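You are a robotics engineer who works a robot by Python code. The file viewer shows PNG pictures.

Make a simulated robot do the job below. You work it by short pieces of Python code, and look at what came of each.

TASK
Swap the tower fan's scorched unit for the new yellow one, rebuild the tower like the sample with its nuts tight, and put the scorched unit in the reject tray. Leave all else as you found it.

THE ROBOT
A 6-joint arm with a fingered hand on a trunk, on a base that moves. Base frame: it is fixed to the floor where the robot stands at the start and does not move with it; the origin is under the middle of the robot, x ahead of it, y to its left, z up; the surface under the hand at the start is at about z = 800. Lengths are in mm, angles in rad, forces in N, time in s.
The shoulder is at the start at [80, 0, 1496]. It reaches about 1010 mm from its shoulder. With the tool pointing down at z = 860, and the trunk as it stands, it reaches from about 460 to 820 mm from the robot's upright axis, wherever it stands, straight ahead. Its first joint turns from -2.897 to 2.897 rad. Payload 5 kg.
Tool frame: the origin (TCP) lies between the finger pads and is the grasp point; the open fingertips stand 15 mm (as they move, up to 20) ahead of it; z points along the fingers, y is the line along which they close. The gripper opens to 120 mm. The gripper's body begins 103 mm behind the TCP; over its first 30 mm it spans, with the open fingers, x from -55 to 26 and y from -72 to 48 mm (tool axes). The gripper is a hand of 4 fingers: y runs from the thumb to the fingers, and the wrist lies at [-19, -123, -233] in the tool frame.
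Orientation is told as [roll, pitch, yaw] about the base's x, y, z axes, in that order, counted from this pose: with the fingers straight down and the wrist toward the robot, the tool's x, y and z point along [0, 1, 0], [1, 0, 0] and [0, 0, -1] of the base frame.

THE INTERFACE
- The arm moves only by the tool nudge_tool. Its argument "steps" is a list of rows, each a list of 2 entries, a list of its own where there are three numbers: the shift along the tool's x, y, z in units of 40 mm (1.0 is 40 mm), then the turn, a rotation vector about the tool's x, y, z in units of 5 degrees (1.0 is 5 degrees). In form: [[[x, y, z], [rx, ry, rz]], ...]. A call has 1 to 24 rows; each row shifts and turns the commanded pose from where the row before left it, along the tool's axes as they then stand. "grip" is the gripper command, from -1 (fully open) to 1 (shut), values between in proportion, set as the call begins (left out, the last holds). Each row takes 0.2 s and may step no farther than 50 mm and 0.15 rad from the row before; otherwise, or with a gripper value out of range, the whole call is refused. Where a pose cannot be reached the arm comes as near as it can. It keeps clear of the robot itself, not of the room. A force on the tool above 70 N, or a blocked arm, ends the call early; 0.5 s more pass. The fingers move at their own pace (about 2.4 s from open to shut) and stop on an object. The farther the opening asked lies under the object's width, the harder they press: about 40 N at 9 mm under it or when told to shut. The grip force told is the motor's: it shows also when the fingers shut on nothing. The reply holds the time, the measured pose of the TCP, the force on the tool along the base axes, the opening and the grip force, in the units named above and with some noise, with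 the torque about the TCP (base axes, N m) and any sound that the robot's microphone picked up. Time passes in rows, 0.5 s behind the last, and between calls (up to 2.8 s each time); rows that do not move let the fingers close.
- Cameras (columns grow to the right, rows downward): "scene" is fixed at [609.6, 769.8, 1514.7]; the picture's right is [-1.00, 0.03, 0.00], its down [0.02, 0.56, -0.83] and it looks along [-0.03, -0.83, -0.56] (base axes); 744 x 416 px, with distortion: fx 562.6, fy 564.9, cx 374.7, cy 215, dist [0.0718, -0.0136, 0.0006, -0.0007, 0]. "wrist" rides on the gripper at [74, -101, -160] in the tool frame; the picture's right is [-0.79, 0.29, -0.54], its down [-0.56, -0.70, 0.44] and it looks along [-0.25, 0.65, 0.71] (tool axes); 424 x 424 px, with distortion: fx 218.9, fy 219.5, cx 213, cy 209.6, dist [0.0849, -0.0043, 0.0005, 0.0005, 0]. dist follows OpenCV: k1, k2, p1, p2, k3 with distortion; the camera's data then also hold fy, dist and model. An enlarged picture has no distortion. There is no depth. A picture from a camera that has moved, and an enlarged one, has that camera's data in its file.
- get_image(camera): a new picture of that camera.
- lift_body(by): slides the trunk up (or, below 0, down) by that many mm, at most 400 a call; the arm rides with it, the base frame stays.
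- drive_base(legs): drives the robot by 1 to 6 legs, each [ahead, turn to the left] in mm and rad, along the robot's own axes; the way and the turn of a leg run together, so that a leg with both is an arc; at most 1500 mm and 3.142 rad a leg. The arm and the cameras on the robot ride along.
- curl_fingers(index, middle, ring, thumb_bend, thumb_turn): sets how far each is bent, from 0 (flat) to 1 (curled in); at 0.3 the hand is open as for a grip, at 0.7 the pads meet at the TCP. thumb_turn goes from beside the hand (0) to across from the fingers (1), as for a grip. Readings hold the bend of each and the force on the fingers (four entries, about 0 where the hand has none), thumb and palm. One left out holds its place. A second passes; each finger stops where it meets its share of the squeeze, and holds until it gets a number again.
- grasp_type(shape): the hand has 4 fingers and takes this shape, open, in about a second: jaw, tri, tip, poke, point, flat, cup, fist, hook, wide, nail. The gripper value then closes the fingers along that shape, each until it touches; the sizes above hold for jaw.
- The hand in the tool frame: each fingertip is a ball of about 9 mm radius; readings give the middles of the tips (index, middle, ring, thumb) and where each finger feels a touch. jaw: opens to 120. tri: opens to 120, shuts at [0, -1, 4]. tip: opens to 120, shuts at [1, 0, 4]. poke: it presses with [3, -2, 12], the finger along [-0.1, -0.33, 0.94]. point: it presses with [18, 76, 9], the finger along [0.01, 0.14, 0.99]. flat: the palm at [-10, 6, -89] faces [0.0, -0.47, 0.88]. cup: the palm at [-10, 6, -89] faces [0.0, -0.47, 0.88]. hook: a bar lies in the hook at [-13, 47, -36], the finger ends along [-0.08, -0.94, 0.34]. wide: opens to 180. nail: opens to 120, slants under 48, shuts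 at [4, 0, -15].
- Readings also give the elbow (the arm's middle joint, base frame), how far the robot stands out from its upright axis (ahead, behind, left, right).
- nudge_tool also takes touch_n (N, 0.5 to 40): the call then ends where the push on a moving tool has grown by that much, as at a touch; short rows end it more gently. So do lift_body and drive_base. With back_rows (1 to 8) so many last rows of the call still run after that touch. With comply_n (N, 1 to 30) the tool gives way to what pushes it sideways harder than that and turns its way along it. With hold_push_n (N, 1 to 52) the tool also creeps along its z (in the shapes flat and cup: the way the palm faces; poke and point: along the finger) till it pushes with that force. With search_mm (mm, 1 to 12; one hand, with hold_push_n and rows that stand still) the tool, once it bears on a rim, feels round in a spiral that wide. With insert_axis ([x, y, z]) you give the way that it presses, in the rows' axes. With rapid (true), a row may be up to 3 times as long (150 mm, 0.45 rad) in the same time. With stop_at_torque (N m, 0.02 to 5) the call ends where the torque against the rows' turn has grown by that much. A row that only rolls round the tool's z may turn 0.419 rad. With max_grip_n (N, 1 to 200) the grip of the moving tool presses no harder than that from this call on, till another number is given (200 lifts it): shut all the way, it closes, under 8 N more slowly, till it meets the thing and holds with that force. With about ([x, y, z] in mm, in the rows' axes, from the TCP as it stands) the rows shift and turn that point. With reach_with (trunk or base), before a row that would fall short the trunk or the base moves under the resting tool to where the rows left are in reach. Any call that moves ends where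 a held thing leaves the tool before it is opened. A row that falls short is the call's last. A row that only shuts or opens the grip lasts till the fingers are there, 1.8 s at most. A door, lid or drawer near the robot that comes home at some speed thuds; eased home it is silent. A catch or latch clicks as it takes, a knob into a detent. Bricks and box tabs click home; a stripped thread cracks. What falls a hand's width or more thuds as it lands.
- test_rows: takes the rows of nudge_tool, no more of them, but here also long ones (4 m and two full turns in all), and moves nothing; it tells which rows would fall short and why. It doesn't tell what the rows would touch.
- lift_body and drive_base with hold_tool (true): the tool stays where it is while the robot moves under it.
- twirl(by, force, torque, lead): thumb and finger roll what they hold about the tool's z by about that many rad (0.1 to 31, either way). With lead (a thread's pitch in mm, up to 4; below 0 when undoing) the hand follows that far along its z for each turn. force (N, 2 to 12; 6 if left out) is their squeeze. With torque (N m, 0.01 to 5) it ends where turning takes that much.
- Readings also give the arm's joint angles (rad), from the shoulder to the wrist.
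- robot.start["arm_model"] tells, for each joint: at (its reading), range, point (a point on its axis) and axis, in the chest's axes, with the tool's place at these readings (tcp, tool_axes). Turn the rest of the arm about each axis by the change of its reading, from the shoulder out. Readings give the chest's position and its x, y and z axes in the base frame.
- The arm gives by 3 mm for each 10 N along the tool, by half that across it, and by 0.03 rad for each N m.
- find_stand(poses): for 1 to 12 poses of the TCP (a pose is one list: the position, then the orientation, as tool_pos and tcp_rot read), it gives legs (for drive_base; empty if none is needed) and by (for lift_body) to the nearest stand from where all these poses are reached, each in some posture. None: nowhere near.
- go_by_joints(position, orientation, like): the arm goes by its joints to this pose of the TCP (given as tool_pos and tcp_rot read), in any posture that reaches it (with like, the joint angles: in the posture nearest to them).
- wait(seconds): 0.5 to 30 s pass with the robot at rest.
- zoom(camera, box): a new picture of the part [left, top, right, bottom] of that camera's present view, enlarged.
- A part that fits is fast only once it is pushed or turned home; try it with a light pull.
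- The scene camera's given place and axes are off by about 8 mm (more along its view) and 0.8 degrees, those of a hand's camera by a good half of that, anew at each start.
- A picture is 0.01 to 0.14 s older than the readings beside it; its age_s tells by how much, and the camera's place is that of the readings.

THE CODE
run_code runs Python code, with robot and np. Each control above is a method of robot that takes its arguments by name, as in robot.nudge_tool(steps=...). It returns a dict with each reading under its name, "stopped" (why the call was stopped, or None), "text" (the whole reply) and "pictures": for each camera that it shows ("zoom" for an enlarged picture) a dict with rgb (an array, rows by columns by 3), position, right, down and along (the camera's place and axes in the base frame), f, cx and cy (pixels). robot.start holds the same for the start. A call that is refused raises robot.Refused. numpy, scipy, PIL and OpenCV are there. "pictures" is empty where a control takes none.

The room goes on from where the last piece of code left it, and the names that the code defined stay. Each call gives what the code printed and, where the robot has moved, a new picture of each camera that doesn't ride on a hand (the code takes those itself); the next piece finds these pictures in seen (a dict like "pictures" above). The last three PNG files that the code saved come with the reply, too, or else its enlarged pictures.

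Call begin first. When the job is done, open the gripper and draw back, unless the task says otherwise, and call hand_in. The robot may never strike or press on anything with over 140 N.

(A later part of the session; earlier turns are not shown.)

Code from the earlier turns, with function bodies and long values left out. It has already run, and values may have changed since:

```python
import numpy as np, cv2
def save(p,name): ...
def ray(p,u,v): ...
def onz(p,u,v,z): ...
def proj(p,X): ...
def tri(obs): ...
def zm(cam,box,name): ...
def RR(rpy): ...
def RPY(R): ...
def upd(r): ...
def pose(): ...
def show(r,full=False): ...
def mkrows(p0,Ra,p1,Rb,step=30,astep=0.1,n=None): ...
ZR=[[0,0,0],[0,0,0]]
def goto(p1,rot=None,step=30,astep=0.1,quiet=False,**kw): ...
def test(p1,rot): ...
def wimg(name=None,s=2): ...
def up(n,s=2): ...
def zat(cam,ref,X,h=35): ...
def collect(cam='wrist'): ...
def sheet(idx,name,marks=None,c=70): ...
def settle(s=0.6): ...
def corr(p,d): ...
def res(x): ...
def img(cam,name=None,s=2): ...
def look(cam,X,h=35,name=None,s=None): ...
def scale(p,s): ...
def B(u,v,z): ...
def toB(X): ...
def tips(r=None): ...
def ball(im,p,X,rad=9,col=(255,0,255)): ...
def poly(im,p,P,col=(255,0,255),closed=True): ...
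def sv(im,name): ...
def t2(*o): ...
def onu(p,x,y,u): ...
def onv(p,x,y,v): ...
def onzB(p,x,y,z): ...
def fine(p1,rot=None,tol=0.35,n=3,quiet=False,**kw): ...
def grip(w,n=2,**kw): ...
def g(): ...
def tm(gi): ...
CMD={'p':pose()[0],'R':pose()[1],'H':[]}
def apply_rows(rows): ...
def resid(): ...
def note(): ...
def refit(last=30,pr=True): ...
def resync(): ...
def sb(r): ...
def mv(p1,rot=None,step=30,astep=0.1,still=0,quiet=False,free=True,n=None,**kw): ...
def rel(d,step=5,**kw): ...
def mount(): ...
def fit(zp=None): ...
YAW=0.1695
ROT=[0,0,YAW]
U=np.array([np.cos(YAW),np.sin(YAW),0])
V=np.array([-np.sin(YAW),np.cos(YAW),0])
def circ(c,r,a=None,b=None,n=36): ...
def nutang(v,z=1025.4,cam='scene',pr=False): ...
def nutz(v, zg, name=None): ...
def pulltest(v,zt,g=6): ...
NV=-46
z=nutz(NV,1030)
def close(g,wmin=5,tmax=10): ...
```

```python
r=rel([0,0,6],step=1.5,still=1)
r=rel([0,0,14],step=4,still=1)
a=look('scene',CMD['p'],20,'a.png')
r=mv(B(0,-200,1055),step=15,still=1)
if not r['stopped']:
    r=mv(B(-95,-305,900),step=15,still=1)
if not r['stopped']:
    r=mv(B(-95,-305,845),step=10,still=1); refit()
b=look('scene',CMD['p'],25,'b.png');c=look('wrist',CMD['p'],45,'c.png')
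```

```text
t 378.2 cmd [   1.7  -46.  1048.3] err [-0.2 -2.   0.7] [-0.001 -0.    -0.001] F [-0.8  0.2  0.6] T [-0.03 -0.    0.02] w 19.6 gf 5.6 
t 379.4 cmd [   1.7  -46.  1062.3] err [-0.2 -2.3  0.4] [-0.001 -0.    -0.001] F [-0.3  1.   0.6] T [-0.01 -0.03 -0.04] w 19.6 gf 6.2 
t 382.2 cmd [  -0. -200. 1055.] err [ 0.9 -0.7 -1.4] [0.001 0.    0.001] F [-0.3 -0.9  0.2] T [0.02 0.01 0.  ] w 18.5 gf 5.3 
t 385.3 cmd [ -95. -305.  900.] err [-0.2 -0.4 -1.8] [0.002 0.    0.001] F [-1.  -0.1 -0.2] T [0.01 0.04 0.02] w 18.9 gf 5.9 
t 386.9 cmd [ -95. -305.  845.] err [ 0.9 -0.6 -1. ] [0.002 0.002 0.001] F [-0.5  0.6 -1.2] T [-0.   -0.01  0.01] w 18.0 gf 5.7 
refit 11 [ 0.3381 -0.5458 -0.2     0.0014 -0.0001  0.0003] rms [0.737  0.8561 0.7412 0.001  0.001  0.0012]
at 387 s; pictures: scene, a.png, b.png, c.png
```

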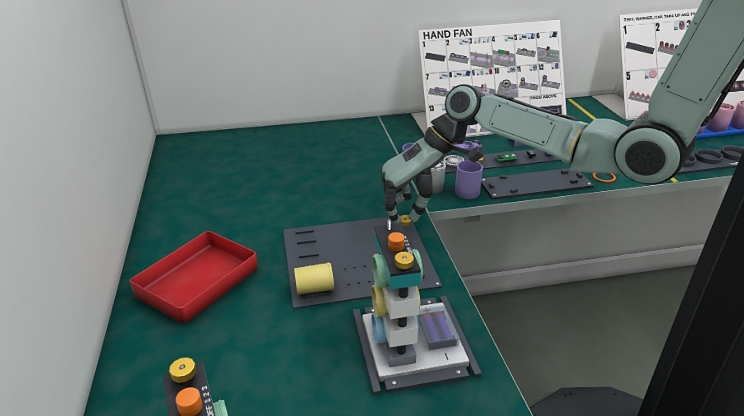

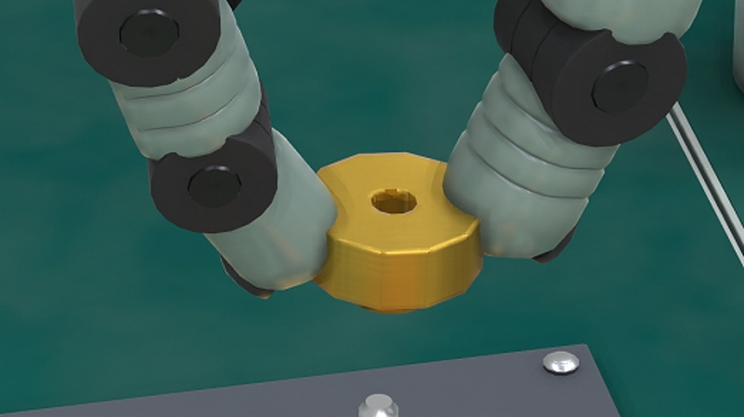

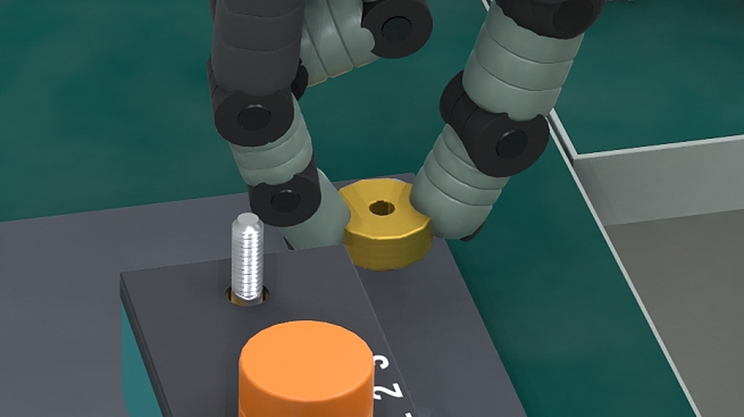

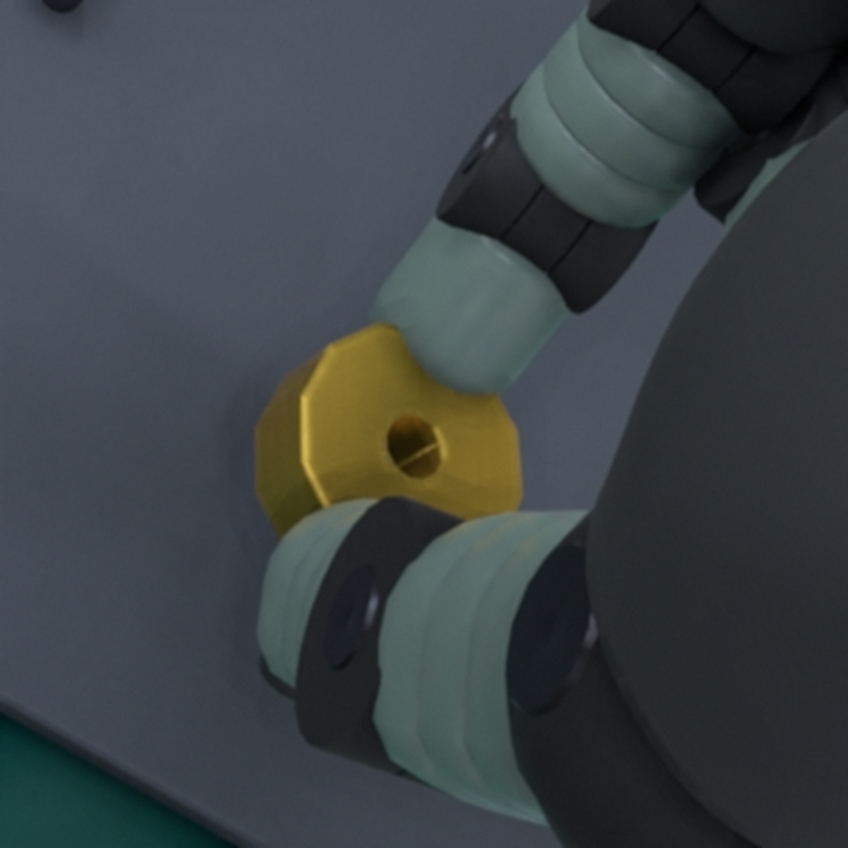

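```python
mv(B(-95,-305,826),step=5,still=1)
r=rel([0,0,-10],step=0.7,touch_n=2.0,free=False); r=settle(); sb(r); print(r['finger forces'],r.get('touch'))
a=look('wrist',CMD['p'],45,'a.png')
grip(38,n=3)
rel([0,0,30],step=6,still=1)
b=look('scene',B(-95,-305,815),25,'b.png');c=look('wrist',B(-95,-305,815),45,'c.png')
```

```text
t 388.0 cmd [ -95. -305.  826.] err [ 0.8 -0.9 -1.7] [-0.     0.    -0.001] F [ 0.1  0.3 -0.8] T [ 0.    0.01 -0.01] w 17.8 gf 6.0 
t 390.5 cmd [ -95.  -305.   820.4] err [0.2 0.1 0. ] [-0.    -0.001 -0.001] F [-0.1 -0.4  0.8] T [ 0.04 -0.04  0.03] w 18.2 gf 6.5 STOP stopped in row 10: the force on the tool changed by as much as was asked; the commanded pose now lies on the row's line, as far along as the tool got
t 391.1 cmd [ -95.  -305.   820.4] err [0.2 0.1 0. ] [-0.    -0.001 -0.001] F [-0.2 -0.1  0.6] T [-0.04 -0.    0.04] w 18.2 gf 5.4 
[4.6, 0.0, 0.0, 0.0, 4.4, 0.1] [[1.4, 13.2, 4.5], None, None, [0.7, -12.1, 3.5]]
t 392.9 cmd [ -95.  -305.   820.4] err [ 0.3 -0.  -0.2] [-0.    -0.001 -0.001] F [-0.1 -0.1  0.2] T [0.01 0.01 0.01] w 39.0 gf 0.1 
t 394.5 cmd [ -95.  -305.   850.4] err [-0.7  0.   0. ] [-0.001 -0.001  0.   ] F [-0.5 -0.4  0.5] T [ 0.02 -0.    0.  ] w 39.0 gf 0.1
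at 394 s; pictures: scene, a.png, b.png, c.png
```

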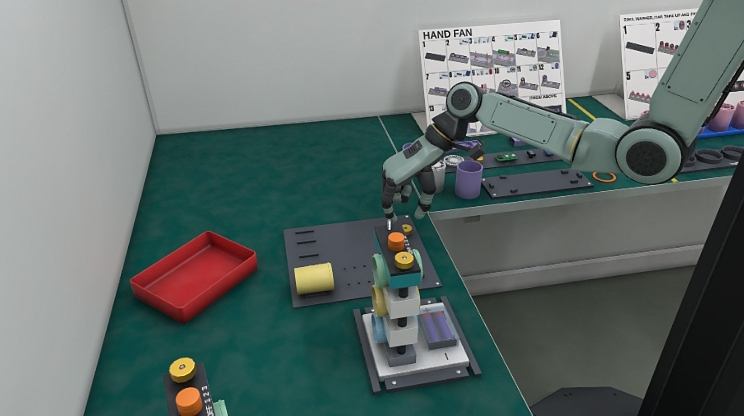

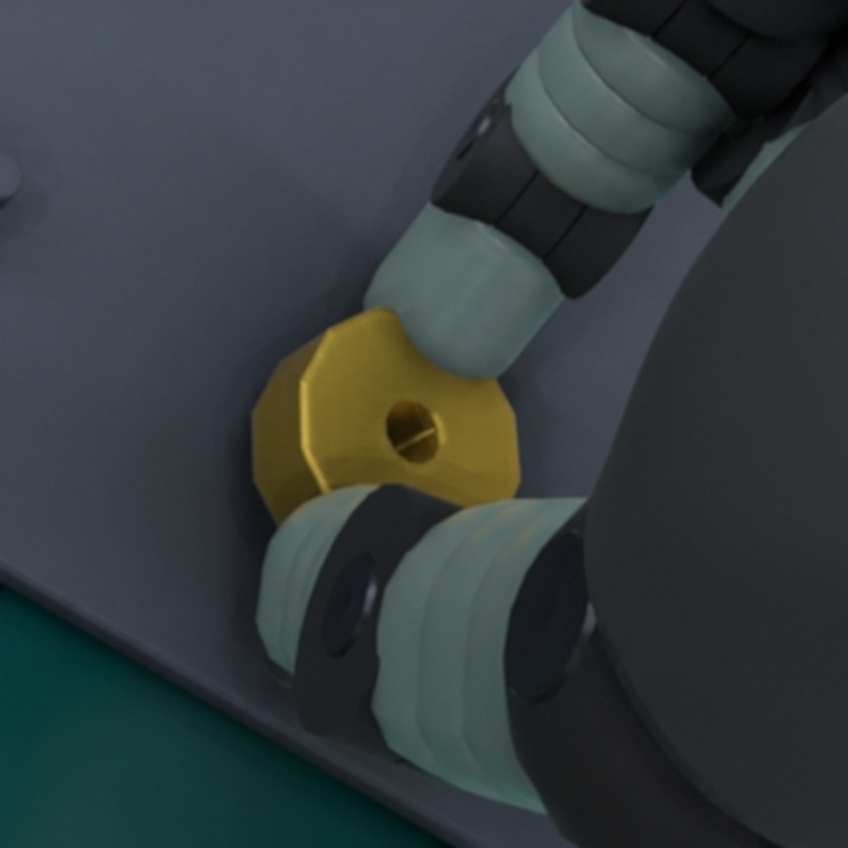

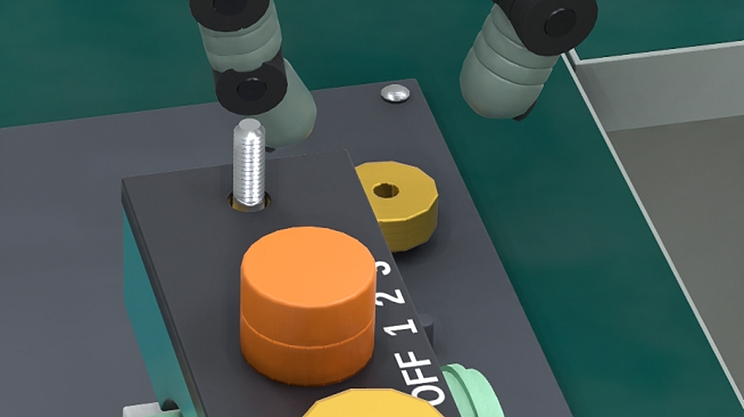

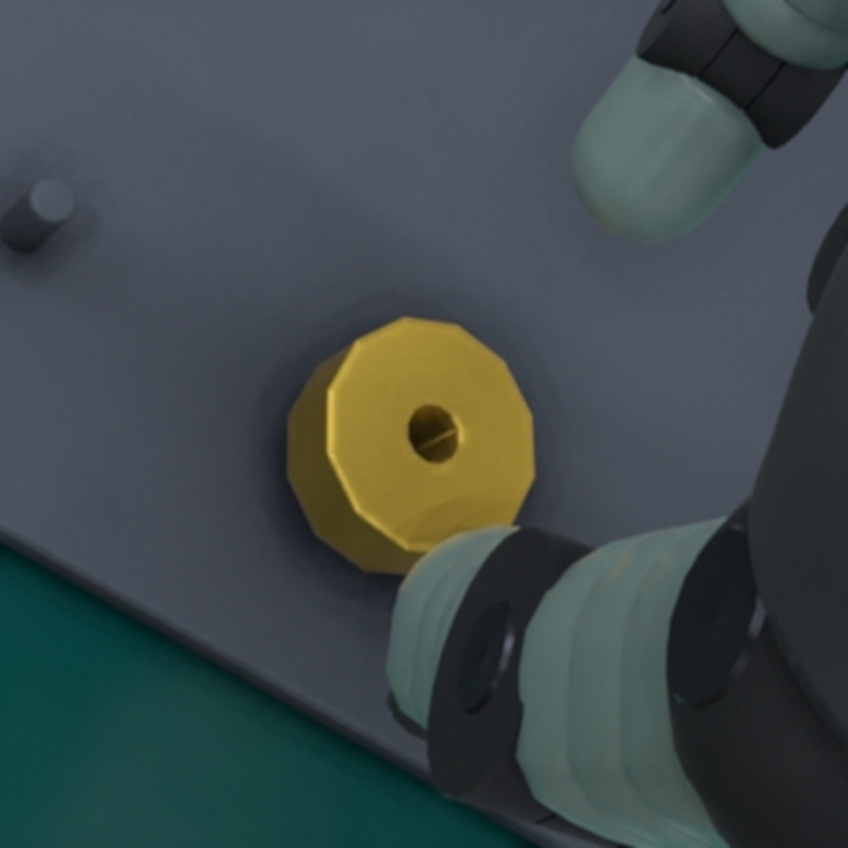

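```python
print('nut1',t2((b,385,190),(c,436,434)),onzB(c,436,434,819.5),'pin',onzB(c,52,200,816))
mv(B(-80,-280,1000),step=40,quiet=True); mv(B(-20,-150,1080),step=40,quiet=True); mv(B(0,46,1080),ROT,step=40,still=1)
for P in[(3,49,1065),(-2,44,1055),(1,46,1045)]: mv(B(*P),[0,0,YAW-0.25],still=1)
refit()
mv(B(1.3,46,1026.3),step=3,touch_n=3,still=1)
NV=46
a=look('scene',B(0,46,1030),35,'a.png'); b=look('wrist',B(0,46,1022),45,'b.png')
```

```text
nut1 (array([ -97.9, -304.1,  821.1]), [array([-0.2, -0.2]), array([-0.7,  0.3])]) [ -97.  -304.8  819.5] pin [ -95.6 -254.9  816. ]
t 398.8 cmd [   0.   46. 1080.] err [-1.7  0.3  1.8] [ 0.    -0.001 -0.   ] F [ 0.2 -0.1 -0.2] T [ 0.02 -0.02  0.03] w 39.0 gf 0.1 
t 399.8 cmd [   3.   49. 1065.] err [-2.2 -2.   0.9] [ 0.003 -0.004  0.002] F [ 0.1 -0.  -0.5] T [ 0.03  0.   -0.01] w 39.0 gf 0.0 
t 400.5 cmd [  -2.   44. 1055.] err [-1.  -1.5  0.3] [ 0.001 -0.006  0.004] F [-1.  -0.9 -0.3] T [-0.    0.03 -0.01] w 39.0 gf 0.2 
t 401.1 cmd [   1.   46. 1045.] err [-0.6 -0.3  1.4] [-0.001 -0.004  0.002] F [-0.2  0.2  0.2] T [-0.    0.03  0.  ] w 39.0 gf 0.1 
refit 10 [-0.3505 -0.7042 -0.1605  0.0018 -0.0015  0.0014] rms [0.7726 0.684  0.9278 0.002  0.0025 0.0014]
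t 402.9 cmd [   1.3   46.  1026.3] err [1.  0.1 1.2] [-0.001 -0.007  0.002] F [-0.3  0.7 -0.2] T [ 0.02  0.01 -0.01] w 39.0 gf 0.0
at 403 s; pictures: scene, a.png, b.png
```

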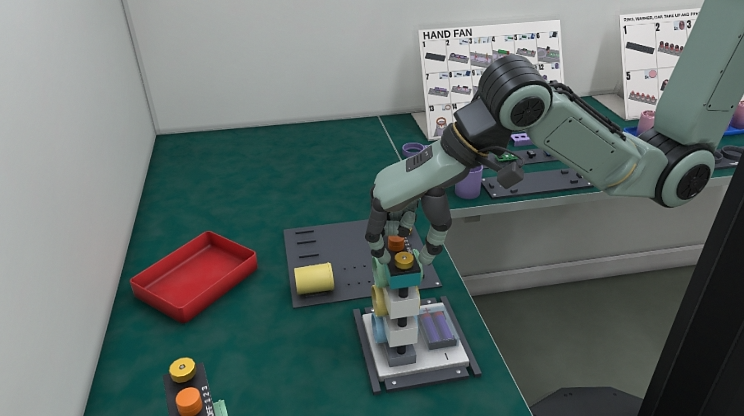

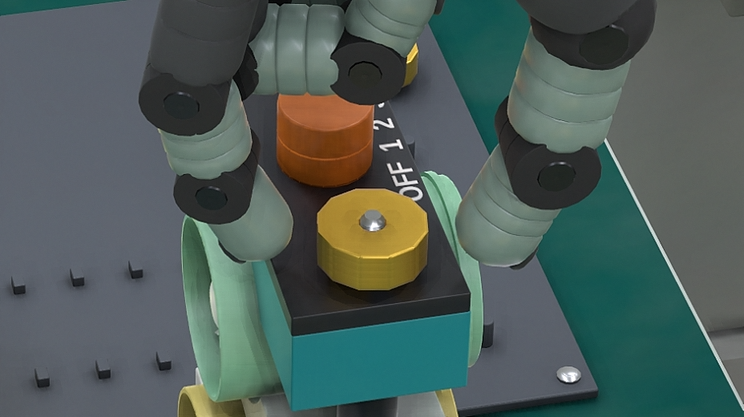

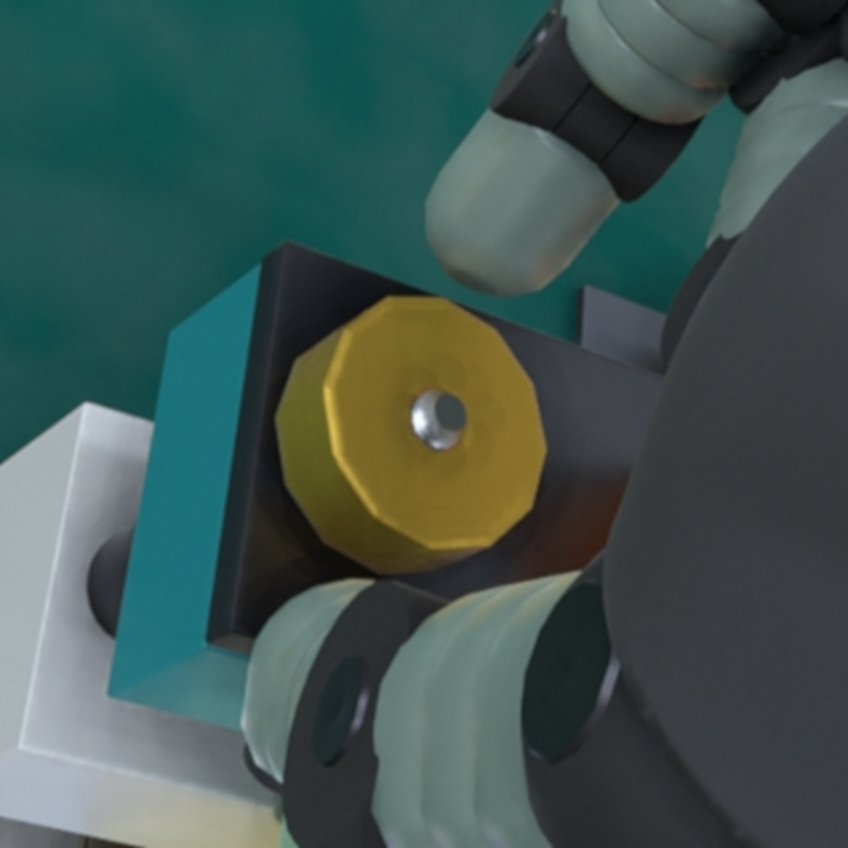

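```python
ims=[nutang(46)]
r=close(18)
for i in range(1,15):
    r=mv(CMD['p'],[0,0,YAW-0.25+0.06*i],still=1,free=False)
    if i in(2,4,6,8,10,12,13,14): ims.append(nutang(46))
sv(np.vstack([np.hstack(ims[:5]),np.hstack(ims[4:9])]),'a.png')
```

```text
t 405.3 cmd [   1.3   46.  1026.3] err [ 0.7 -0.5  0.6] [-0.001 -0.007 -0.002] F [ 2.1 -1.5  0.4] T [-0.04 -0.08 -0.07] w 19.7 gf 18.0 
 ff [17.7, 0.0, 0.1, 0.0, 15.2, 0.0] tips [[2.6, 17.7, 5.1], [-11.4, -2.9, -69.2], [-33.0, -6.2, -77.8], [1.7, -20.1, 2.7]] touch [[2.5, 13.5, 5.2], None, None, [-0.1, -13.0, 3.3]]
t 405.9 cmd [   1.3   46.  1026.3] err [ 0.6 -0.4  0.7] [-0.001 -0.005 -0.005] F [ 2.9 -2.5  0.3] T [-0.02 -0.08 -0.14] w 19.3 gf 17.7 
t 406.4 cmd [   1.3   46.  1026.3] err [ 0.6 -0.9  0.7] [-0.004 -0.008 -0.008] F [ 2.6 -1.5 -0.5] T [-0.01 -0.07 -0.14] w 19.4 gf 17.8 
t 406.9 cmd [   1.3   46.  1026.3] err [ 0.7 -0.4  0.7] [-0.002 -0.005 -0.008] F [ 2.  -2.2  0.1] T [ 0.   -0.04 -0.09] w 19.4 gf 17.8 
t 407.6 cmd [   1.3   46.  1026.3] err [ 0.8 -0.1  0.7] [-0.004 -0.004 -0.007] F [ 1.6 -3.2  1.2] T [-0.04 -0.07 -0.09] w 19.4 gf 17.9 
t 408.0 cmd [   1.3   46.  1026.3] err [ 0.9 -0.5  0.4] [-0.007 -0.007 -0.008] F [ 1.2 -1.9  2.1] T [-0.02 -0.08 -0.14] w 19.4 gf 17.8 
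t 408.7 cmd [   1.3   46.  1026.3] err [ 1.  -0.5  0.6] [-0.005 -0.001 -0.003] F [ 1.1 -1.9  1.1] T [ 0.02 -0.05 -0.14] w 19.3 gf 17.7 
t 409.1 cmd [   1.3   46.  1026.3] err [ 1.  -0.6  0.6] [-0.003 -0.005 -0.006] F [ 2.1 -0.3  0. ] T [ 0.02 -0.05 -0.14] w 19.3 gf 18.5 
t 409.6 cmd [   1.3   46.  1026.3] err [ 1.  -0.6  0.5] [-0.003 -0.009 -0.006] F [ 4.2 -1.1  1.6] T [-0.   -0.13 -0.11] w 19.3 gf 18.2 
t 410.1 cmd [   1.3   46.  1026.3] err [ 1.2 -0.5  0.4] [ 0.001 -0.007 -0.007] F [2.5 0.1 2.9] T [ 0.05 -0.09 -0.09] w 19.0 gf 18.0 
t 410.6 cmd [   1.3   46.  1026.3] err [ 1.1 -0.3  0.6] [-0.    -0.004 -0.004] F [ 3.  -1.6 -0.7] T [-0.01 -0.09 -0.08] w 19.0 gf 18.1 
t 411.1 cmd [   1.3   46.  1026.3] err [ 1.2 -0.3  0.5] [ 0.002 -0.006 -0.006] F [ 3.3 -0.7  1.6] T [ 0.01 -0.05 -0.08] w 19.0 gf 18.3 
t 411.9 cmd [   1.3   46.  1026.3] err [ 1.4 -0.8  1. ] [-0.002 -0.004 -0.001] F [ 3.1 -0.8  3.3] T [ 0.02 -0.04 -0.08] w 19.0 gf 17.5 
t 412.4 cmd [   1.3   46.  1026.3] err [ 1.5 -0.7  1. ] [ 0.    -0.011 -0.001] F [ 2.1 -0.8  2.6] T [ 0.05 -0.05 -0.08] w 19.0 gf 18.0 
t 412.9 cmd [   1.3   46.  1026.3] err [ 1.5 -0.7  1.2] [ 0.005 -0.009 -0.003] F [ 2.8 -0.3  0.8] T [ 0.03 -0.01 -0.06] w 19.0 gf 18.2
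at 413 s; pictures: scene, a.png
```

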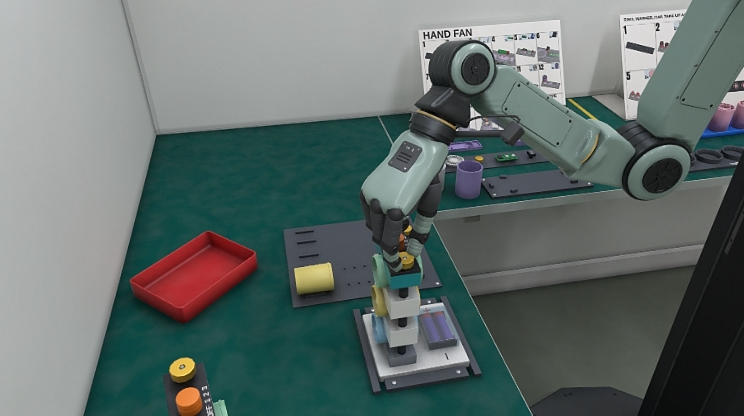

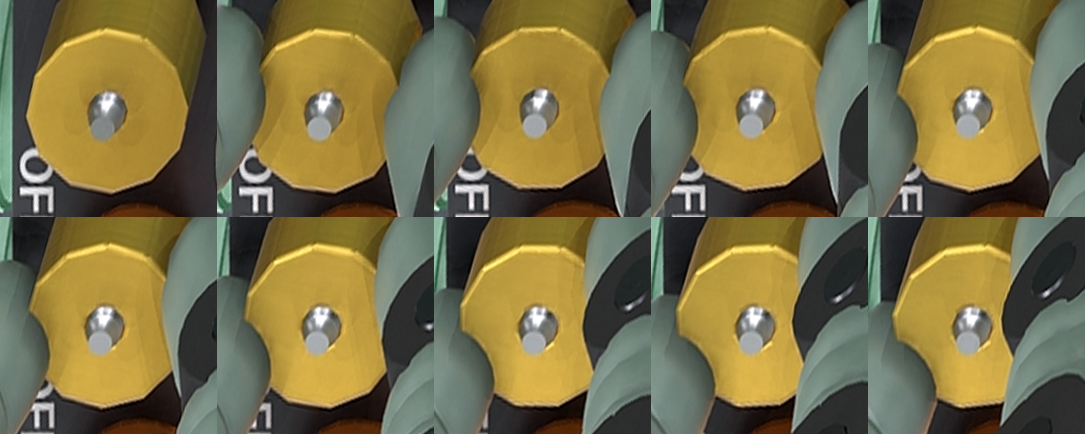

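```python
grip(36,n=3,max_grip_n=6)
zt=1025.5
for it in range(2):
    mv(B(1.8,NV,max(zt,1025.7)),ROT,quiet=True)
    r=upd(robot.twirl(by=-6.28,force=6)); print(r['fingers rolled'],r['stopped'],r['width'])
    z=nutz(NV,zt+1,'a.png'); print(z); zt=z[0]
```

```text
t 414.8 cmd [   1.3   46.  1026.3] err [ 0.2  0.6 -0.3] [ 0.001 -0.007 -0.001] F [ 0.6 -0.2  0.3] T [ 0.04 -0.02 -0.03] w 39.5 gf 0.0 
-6.248 None 32.9
(np.float64(1026.8), np.float64(1017.42))
-6.248 None 31.1
(np.float64(1027.71), np.float64(1018.63))
at 467 s; pictures: scene, a.png
```

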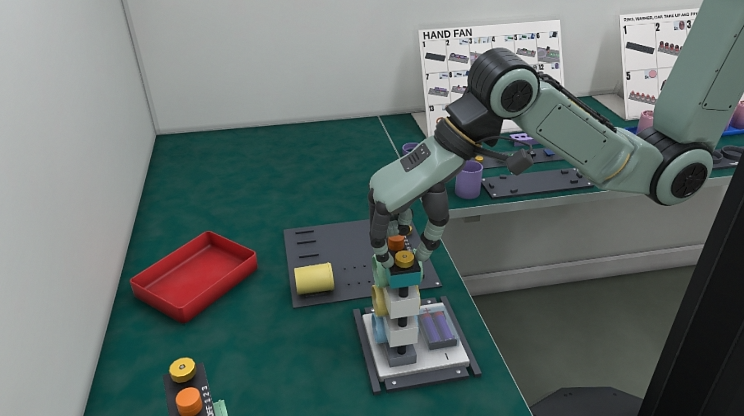

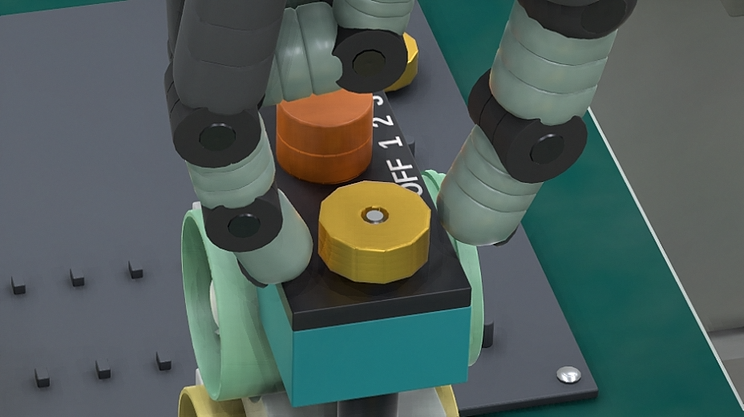

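```python
for it in range(2):
    mv(B(1.5,NV,zt-0.5),ROT,quiet=True)
    r=upd(robot.twirl(by=-6.28,force=5)); print(r['fingers rolled'],r['stopped'],r['width'])
    z=nutz(NV,zt+1,'a.png'); print(z); zt=z[0]
```

```text
-6.248 None 31.0
(np.float64(1028.92), np.float64(1019.54))
-6.266 None 30.4
(np.float64(1029.52), np.float64(1020.14))
at 515 s; pictures: scene, a.png
```

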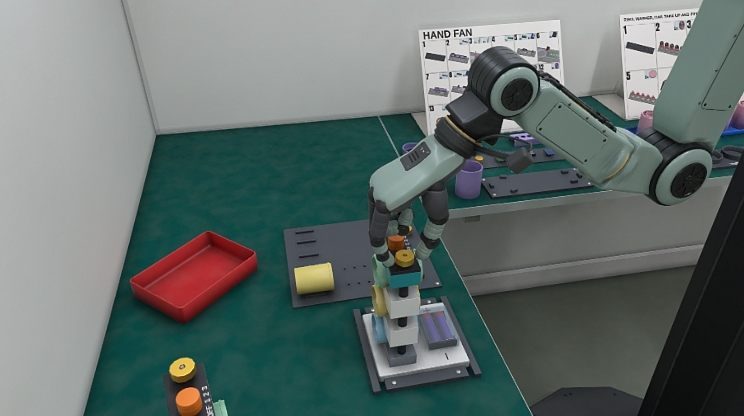

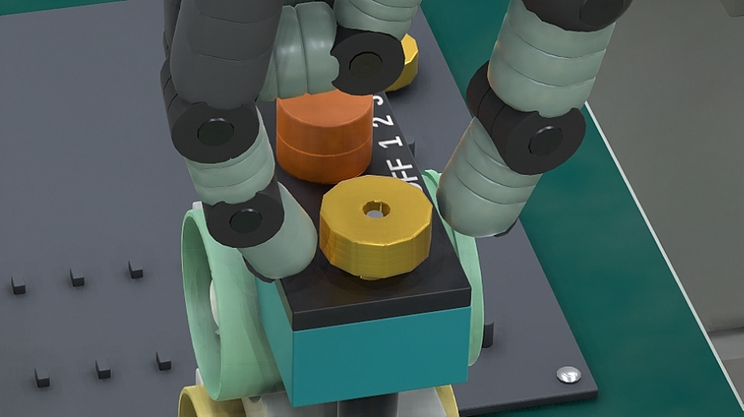

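```python
def Fb(r):
    F=np.array(r.get('mean force',r['ft_force'])); return np.array([F@U,F@V,F[2]])
def ease(r,k=0.3,th=0.9,mx=0.8):
    F=Fb(r)[:2]; F=np.where(abs(F)>th,F,0); return np.clip(F*k,-mx,mx)
grip(38,n=3)
mv(B(1.5,NV,1027.3),ROT,still=1)
r=close(5)
for i in range(8):
    d=ease(r)
    r=rel([d[0],d[1],2.2],step=1.2,still=3,free=False); print(nutz(NV,CMD['p'][2]))
    if r['stopped'] or r['width']<17 or Fb(r)[2]<-3.5: break
b=look('scene',CMD['p'],20,'b.png')
```

```text
t 516.0 cmd [   1.5   46.  1028.4] err [-0.3  0.8  2.2] [ 0.001 -0.003  0.004] F [-0.1 -0.1 -0.1] T [-0.01  0.01  0.03] w 35.6 gf 0.0 
t 516.6 cmd [   1.5   46.  1027.3] err [1.  1.4 0.1] [ 0.001 -0.003  0.004] F [-0.6  0.4  0.1] T [ 0.01 -0.   -0.05] w 35.6 gf 0.3 
t 519.1 cmd [   1.5   46.  1027.3] err [1.1 1.4 0.1] [ 0.001 -0.003  0.004] F [ 0.1 -0.5  0. ] T [-0.01  0.02 -0.01] w 20.3 gf 4.8 
 ff [5.1, 0.0, 0.0, 0.0, 4.9, 0.0] tips [[1.3, 20.7, 6.0], [-11.1, -4.2, -66.8], [-33.3, -7.2, -75.6], [0.3, -20.8, 3.5]] touch [[0.2, 12.9, 4.9], None, None, [2.0, -13.3, 3.3]]
t 520.2 cmd [   1.5   46.  1029.5] err [0.7 0.6 1.7] [ 0.001 -0.003  0.004] F [-0.2 -0.3  0.1] T [ 0.02  0.01 -0.04] w 20.1 gf 5.6 
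(np.float64(1031.33), np.float64(1022.25))
t 521.3 cmd [   1.5   46.  1031.7] err [-0.1  1.3  0. ] [ 0.001 -0.003  0.004] F [-0.1 -0.2 -0.2] T [0.   0.   0.03] w 20.1 gf 5.1 
(np.float64(1033.43), np.float64(1024.05))
t 522.4 cmd [   1.5   46.  1033.9] err [-0.   0.6  1.2] [ 0.001 -0.003  0.004] F [ 0.   0.1 -0.2] T [ 0.04 -0.06  0.01] w 20.1 gf 5.2 
(np.float64(1036.43), np.float64(1026.75))
t 523.5 cmd [   1.5   46.  1036.1] err [0.6 1.1 1.5] [ 0.001 -0.003  0.004] F [-0.3  0.1 -0.3] T [-0.01 -0.01  0.02] w 20.1 gf 4.4 
(np.float64(1038.52), np.float64(1028.84))
t 524.6 cmd [   1.5   46.  1038.3] err [ 1.1  0.6 -0.5] [ 0.001 -0.003  0.004] F [-0.1  0.1 -0.9] T [ 0.03 -0.02 -0.01] w 20.1 gf 4.8 
(np.float64(1039.41), np.float64(1030.03))
t 525.7 cmd [   1.5   46.  1040.5] err [1.3 1.1 0.4] [ 0.001 -0.003  0.004] F [ 0.  -0.3 -0.3] T [-0.01 -0.04  0.02] w 20.1 gf 4.5 
(np.float64(1042.68), np.float64(1033.0))
t 526.8 cmd [   1.5   46.  1042.7] err [1.1 1.4 1.2] [ 0.001 -0.003  0.004] F [-0.2  0.2 -0.4] T [ 0.03  0.   -0.01] w 20.1 gf 5.3 
(np.float64(1044.75), np.float64(1035.07))
t 527.9 cmd [   1.5   46.  1044.9] err [ 1.4 -0.6  0.4] [ 0.001 -0.003  0.004] F [-0.4  0.   0. ] T [-0.06  0.01  0.  ] w 20.1 gf 4.9 
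(np.float64(1046.82), np.float64(1037.14))
at 528 s; pictures: scene, b.png
```

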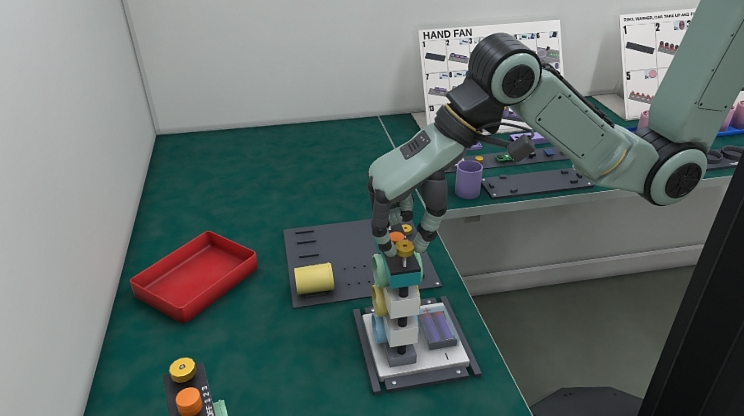

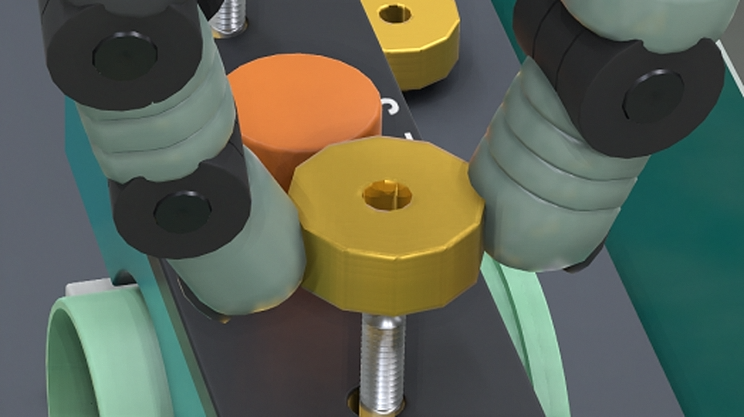

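```python
r=rel([0,0,25],step=6,still=1)
for P,s in[((-10,-150,1068),15),((-85,-345,900),15),((-85,-345,845),10),((-85,-345,826),5)]:
    if r['stopped']: break
    r=mv(B(*P),ROT,step=s,still=1)
if not r['stopped']:
    r=rel([0,0,-10],step=0.7,touch_n=2.0,free=False); r=settle(); sb(r); print(r['finger forces'],r.get('touch'))
    a=look('scene',CMD['p'],20,'a.png')
    grip(38,n=3)
    rel([0,0,30],step=6,still=1)
b=look('scene',B(-85,-345,815),25,'b.png');c=look('wrist',B(-85,-345,815),45,'c.png')
```

```text
t 529.3 cmd [   1.5   46.  1069.9] err [0.3 0.8 0.5] [ 0.002 -0.004  0.004] F [-0.2 -0.3 -0.8] T [-0.01  0.    0.04] w 20.7 gf 5.2 
t 532.6 cmd [ -10. -150. 1068.] err [0.3 0.5 2.3] [-0.002 -0.003 -0.005] F [ 0.2 -0.2 -0.5] T [0.02 0.03 0.04] w 21.7 gf 4.8 
t 536.7 cmd [ -85. -345.  900.] err [ 1.8 -0.7  2.5] [-0.001 -0.003 -0.005] F [ 0.2  0.3 -1.4] T [-0.03  0.01 -0.01] w 21.0 gf 4.7 
t 538.3 cmd [ -85. -345.  845.] err [1.  1.2 2.2] [-0.001 -0.003 -0.005] F [ 0.2 -0.5 -0.2] T [-0.03  0.01 -0.01] w 21.0 gf 5.3 
t 539.3 cmd [ -85. -345.  826.] err [ 0.3 -1.1  1.3] [-0.003 -0.001 -0.005] F [-0.7  0.8 -0.2] T [ 0.    0.01 -0.01] w 21.0 gf 4.7 
t 542.9 cmd [ -85.  -345.   819.6] err [1.  0.6 0. ] [-0.002 -0.003 -0.005] F [-0.2 -0.1  1.1] T [ 0.03 -0.02  0.01] w 22.2 gf 5.2 STOP stopped in row 15: the force on the tool changed by as much as was asked; the commanded pose now lies on the row's line, as far along as the tool got
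t 543.5 cmd [ -85.  -345.   819.6] err [1.  0.6 0. ] [-0.002 -0.003 -0.005] F [0.1 0.2 0.8] T [ 0.03 -0.05  0.01] w 20.6 gf 5.2 
[5.8, 0.1, 0.0, 0.0, 4.8, 0.0] [[1.4, 14.0, 6.8], None, None, [1.9, -13.0, 4.2]]
t 545.4 cmd [ -85.  -345.   819.6] err [ 1.   0.5 -0.2] [-0.002 -0.003 -0.005] F [-0.1  0.2  0.3] T [0.   0.01 0.01] w 40.4 gf 0.0 
t 546.8 cmd [ -85.  -345.   849.6] err [ 0.6 -1.  -0.2] [-0.002 -0.003 -0.005] F [ 0.4 -0.4 -0.2] T [-0.03 -0.01 -0.02] w 40.1 gf 0.0
at 547 s; pictures: scene, a.png, b.png, c.png
```

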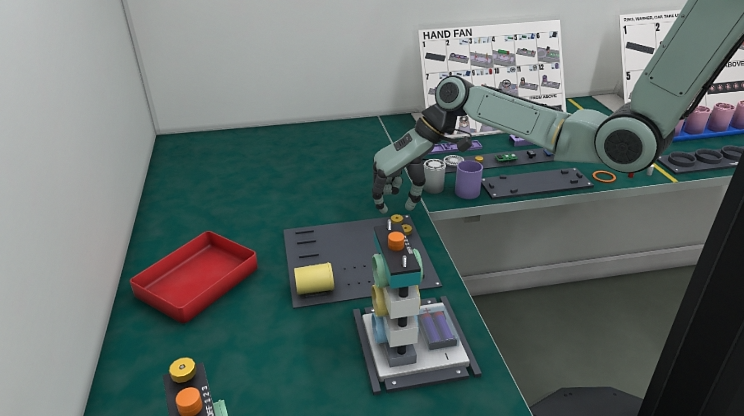

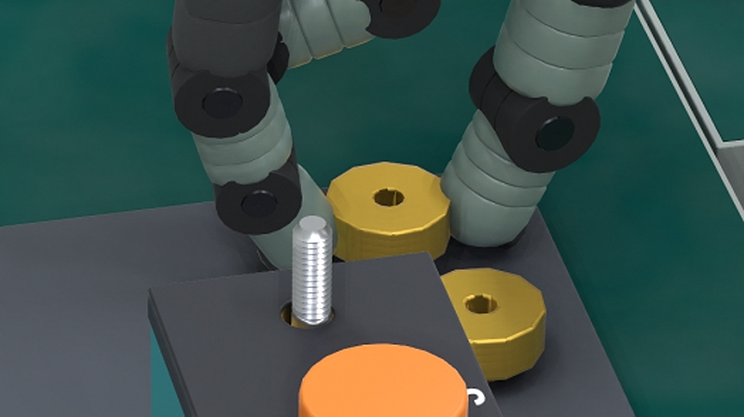

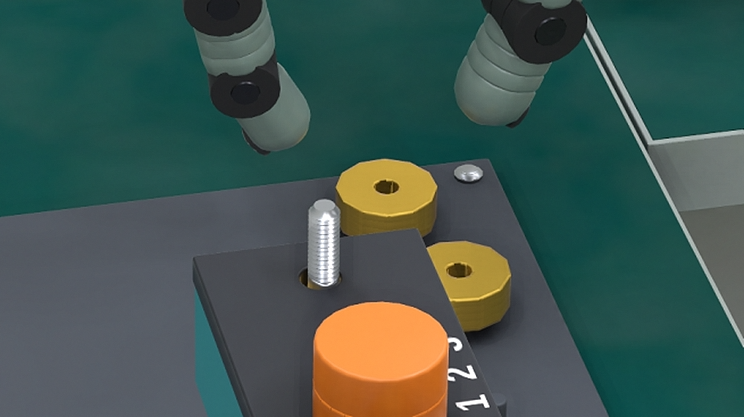

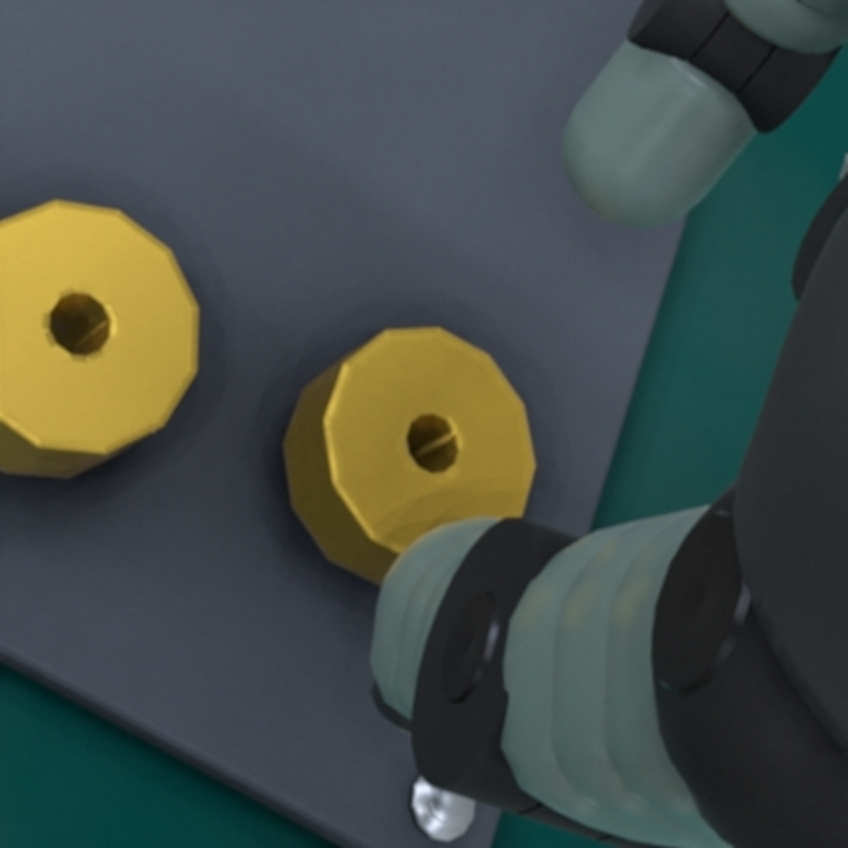

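```python
print('nut2',t2((b,386,187),(c,436,443)),'nut1',t2((b,459,270),(c,82,324)))
mv(B(0,-250,1000),step=40,still=1)
for sh in('tri','jaw'):
    r=upd(robot.grasp_type(shape=sh)); print(sh,r['fingertips'],r['bend'])
    for w in(65,45):
        r=grip(w,n=4); print(r['fingertips'],r['bend'])
    a=look('scene',CMD['p']+[0,0,40],55,'a.png' if sh=='tri' else 'b.png')
img('wrist','c.png');
```

```text
nut2 (array([ -88.7, -344.6,  821.3]), [array([0.5, 0.4]), array([ 1.4, -0.6])]) nut1 (array([ -98.2, -303.3,  821.5]), [array([0.7, 0.5]), array([ 2., -1.])])
t 548.4 cmd [   0. -250. 1000.] err [ 0.1  1.4 -0.3] [-0.003 -0.001 -0.005] F [ 0.2  0.1 -0.3] T [ 0.02 -0.   -0.03] w 40.1 gf 0.1 
tri [[11.1, 68.2, 4.7], [-11.6, 65.4, 5.1], [-32.9, -9.9, -65.6], [-0.2, -69.1, 2.1]] [0.3, 0.33, 0.95, 0.33, 0.98]
t 551.5 cmd [   0. -250. 1000.] err [ 0.5  1.3 -0.4] [-0.002 -0.003 -0.005] F [ 0.1 -0.1  0. ] T [-0.01 -0.03  0.01] w 64.8 gf 0.0 
[[11.2, 40.8, 4.9], [-11.2, 41.2, 5.1], [-33.2, -8.0, -65.3], [-0.2, -43.2, 4.1]] [0.48, 0.49, 0.95, 0.48, 1.0]
t 553.1 cmd [   0. -250. 1000.] err [ 0.5  1.3 -0.4] [-0.002 -0.003 -0.005] F [0.3 0.1 0.1] T [-0.02  0.    0.01] w 44.6 gf 0.1 
[[11.2, 30.4, 4.9], [-10.9, 32.0, 5.3], [-33.2, -8.0, -65.3], [0.3, -33.2, 4.3]] [0.55, 0.55, 0.95, 0.55, 1.0]
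jaw [[7.9, 68.2, 3.7], [-14.4, 65.7, 5.6], [-35.4, 59.3, 2.7], [-0.5, -65.6, 2.6]] [0.3, 0.32, 0.37, 0.32, 0.97]
t 556.2 cmd [   0. -250. 1000.] err [ 0.5  1.3 -0.4] [-0.002 -0.003 -0.005] F [ 0.1  0.  -0.1] T [0.01 0.02 0.  ] w 65.1 gf 0.1 
[[7.9, 42.4, 4.1], [-14.2, 40.9, 5.0], [-35.8, 43.4, 0.0], [0.3, -42.7, 3.7]] [0.48, 0.48, 0.48, 0.48, 1.0]
t 557.8 cmd [   0. -250. 1000.] err [ 0.5  1.3 -0.4] [-0.002 -0.003 -0.005] F [ 0.2 -0.1 -0.2] T [-0.01  0.01 -0.01] w 45.1 gf 0.0 
[[7.8, 31.3, 4.7], [-13.9, 31.2, 4.8], [-35.6, 32.1, -0.1], [0.6, -33.4, 4.0]] [0.55, 0.55, 0.55, 0.55, 1.0]
at 558 s; pictures: scene, a.png, b.png, c.png
```

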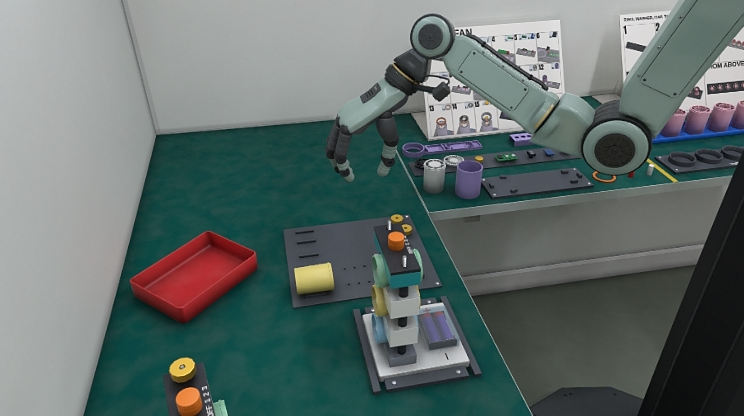

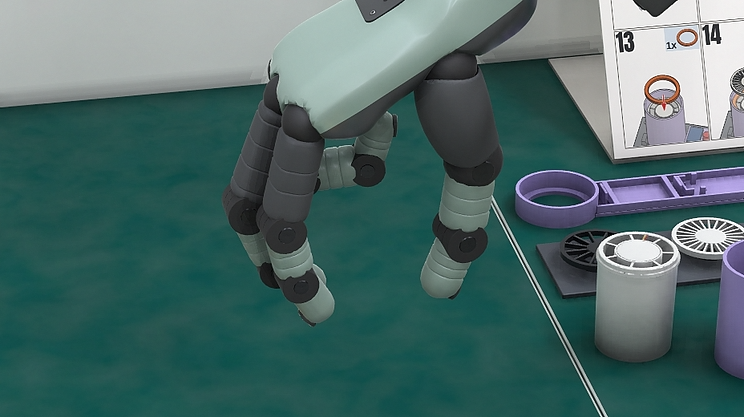

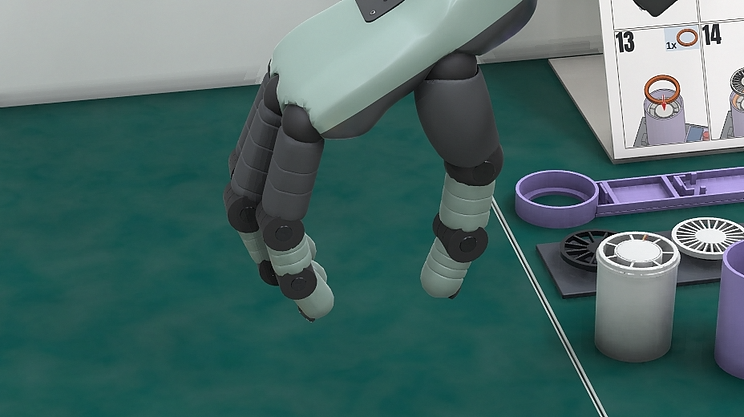

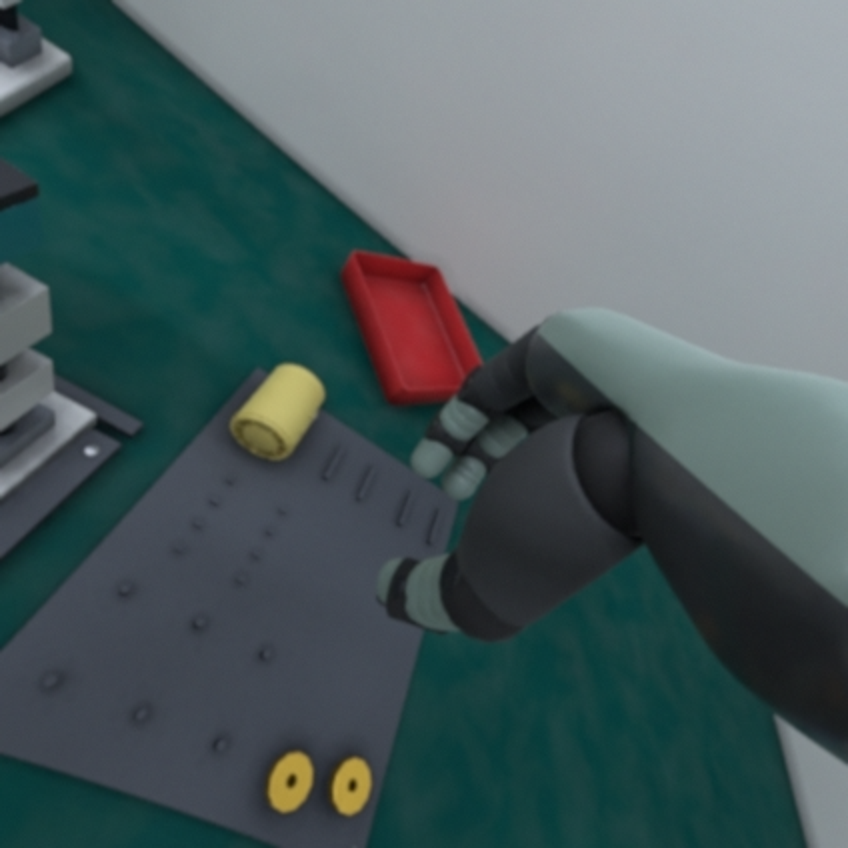

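```python
upd(robot.grasp_type(shape='tri')); grip(62,n=4)
mv(B(0,-150,1085),step=40,still=1)
for P in[(0,0,1085),(3,2,1070),(-2,-2,1060),(1,0,1050)]: mv(B(*P),ROT,step=40,still=1)
refit(8)
mv(B(1.7,0,1020),ROT,step=6,still=1,touch_n=3)
r=mv(B(1.7,0,1008.5),ROT,step=1.5,still=2,touch_n=2.5); print(r['finger forces'],r.get('touch'))
a=look('scene',B(0,0,1005),35,'a.png'); b=look('wrist',B(0,0,1005),70,'b.png')
```

```text
t 560.9 cmd [   0. -250. 1000.] err [ 0.5  1.3 -0.4] [-0.002 -0.003 -0.005] F [-0.  -0.1 -0. ] T [-0.01  0.03  0.01] w 62.2 gf 0.0 
t 562.4 cmd [  -0. -150. 1085.] err [ 2.3 -1.   1.3] [-0.002 -0.003 -0.005] F [-0.7  0.1 -0.1] T [ 0.02 -0.   -0.01] w 62.5 gf 0.2 
t 563.8 cmd [   0.    0. 1085.] err [-0.3 -2.8 -1.8] [-0.001 -0.001  0.   ] F [ 0.4 -0.4  0.7] T [0.02 0.02 0.01] w 62.5 gf 0.2 
t 564.5 cmd [   3.    2. 1070.] err [-0.3 -0.7 -1.9] [-0.001 -0.001  0.002] F [-0.1 -0.8 -0.6] T [-0.02 -0.02 -0.01] w 62.5 gf 0.0 
t 565.0 cmd [  -2.   -2. 1060.] err [-1.2 -0.2  0.6] [ 0.001 -0.003  0.002] F [0.3 0.9 0.8] T [-0.02  0.01 -0.02] w 62.5 gf 0.1 
t 565.6 cmd [   1.   -0. 1050.] err [-0.  -0.3 -0.9] [-0.001 -0.001  0.002] F [-0.3  1.3  0.6] T [0.   0.01 0.01] w 62.5 gf 0.1 
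refit 8 [ 0.2902 -0.6646 -0.2375 -0.0021 -0.0019 -0.0003] rms [0.9731 1.1114 1.0403 0.0011 0.001  0.0033]
t 567.2 cmd [   1.7   -0.  1020. ] err [-0.2  2.2 -0.2] [-0.001 -0.001  0.002] F [-1.2  0.6  0. ] T [ 0.03  0.01 -0.03] w 62.5 gf 0.1 
t 569.4 cmd [   1.7   -0.  1008.5] err [-0.5  1.1  0.9] [-0.001 -0.001  0.002] F [ 0.2  0.5 -0. ] T [-0.02 -0.04  0.01] w 62.5 gf 0.0 
[0.0, 0.1, 0.0, 0.0, 0.0, 0.0] None
at 569 s; pictures: scene, a.png, b.png
```

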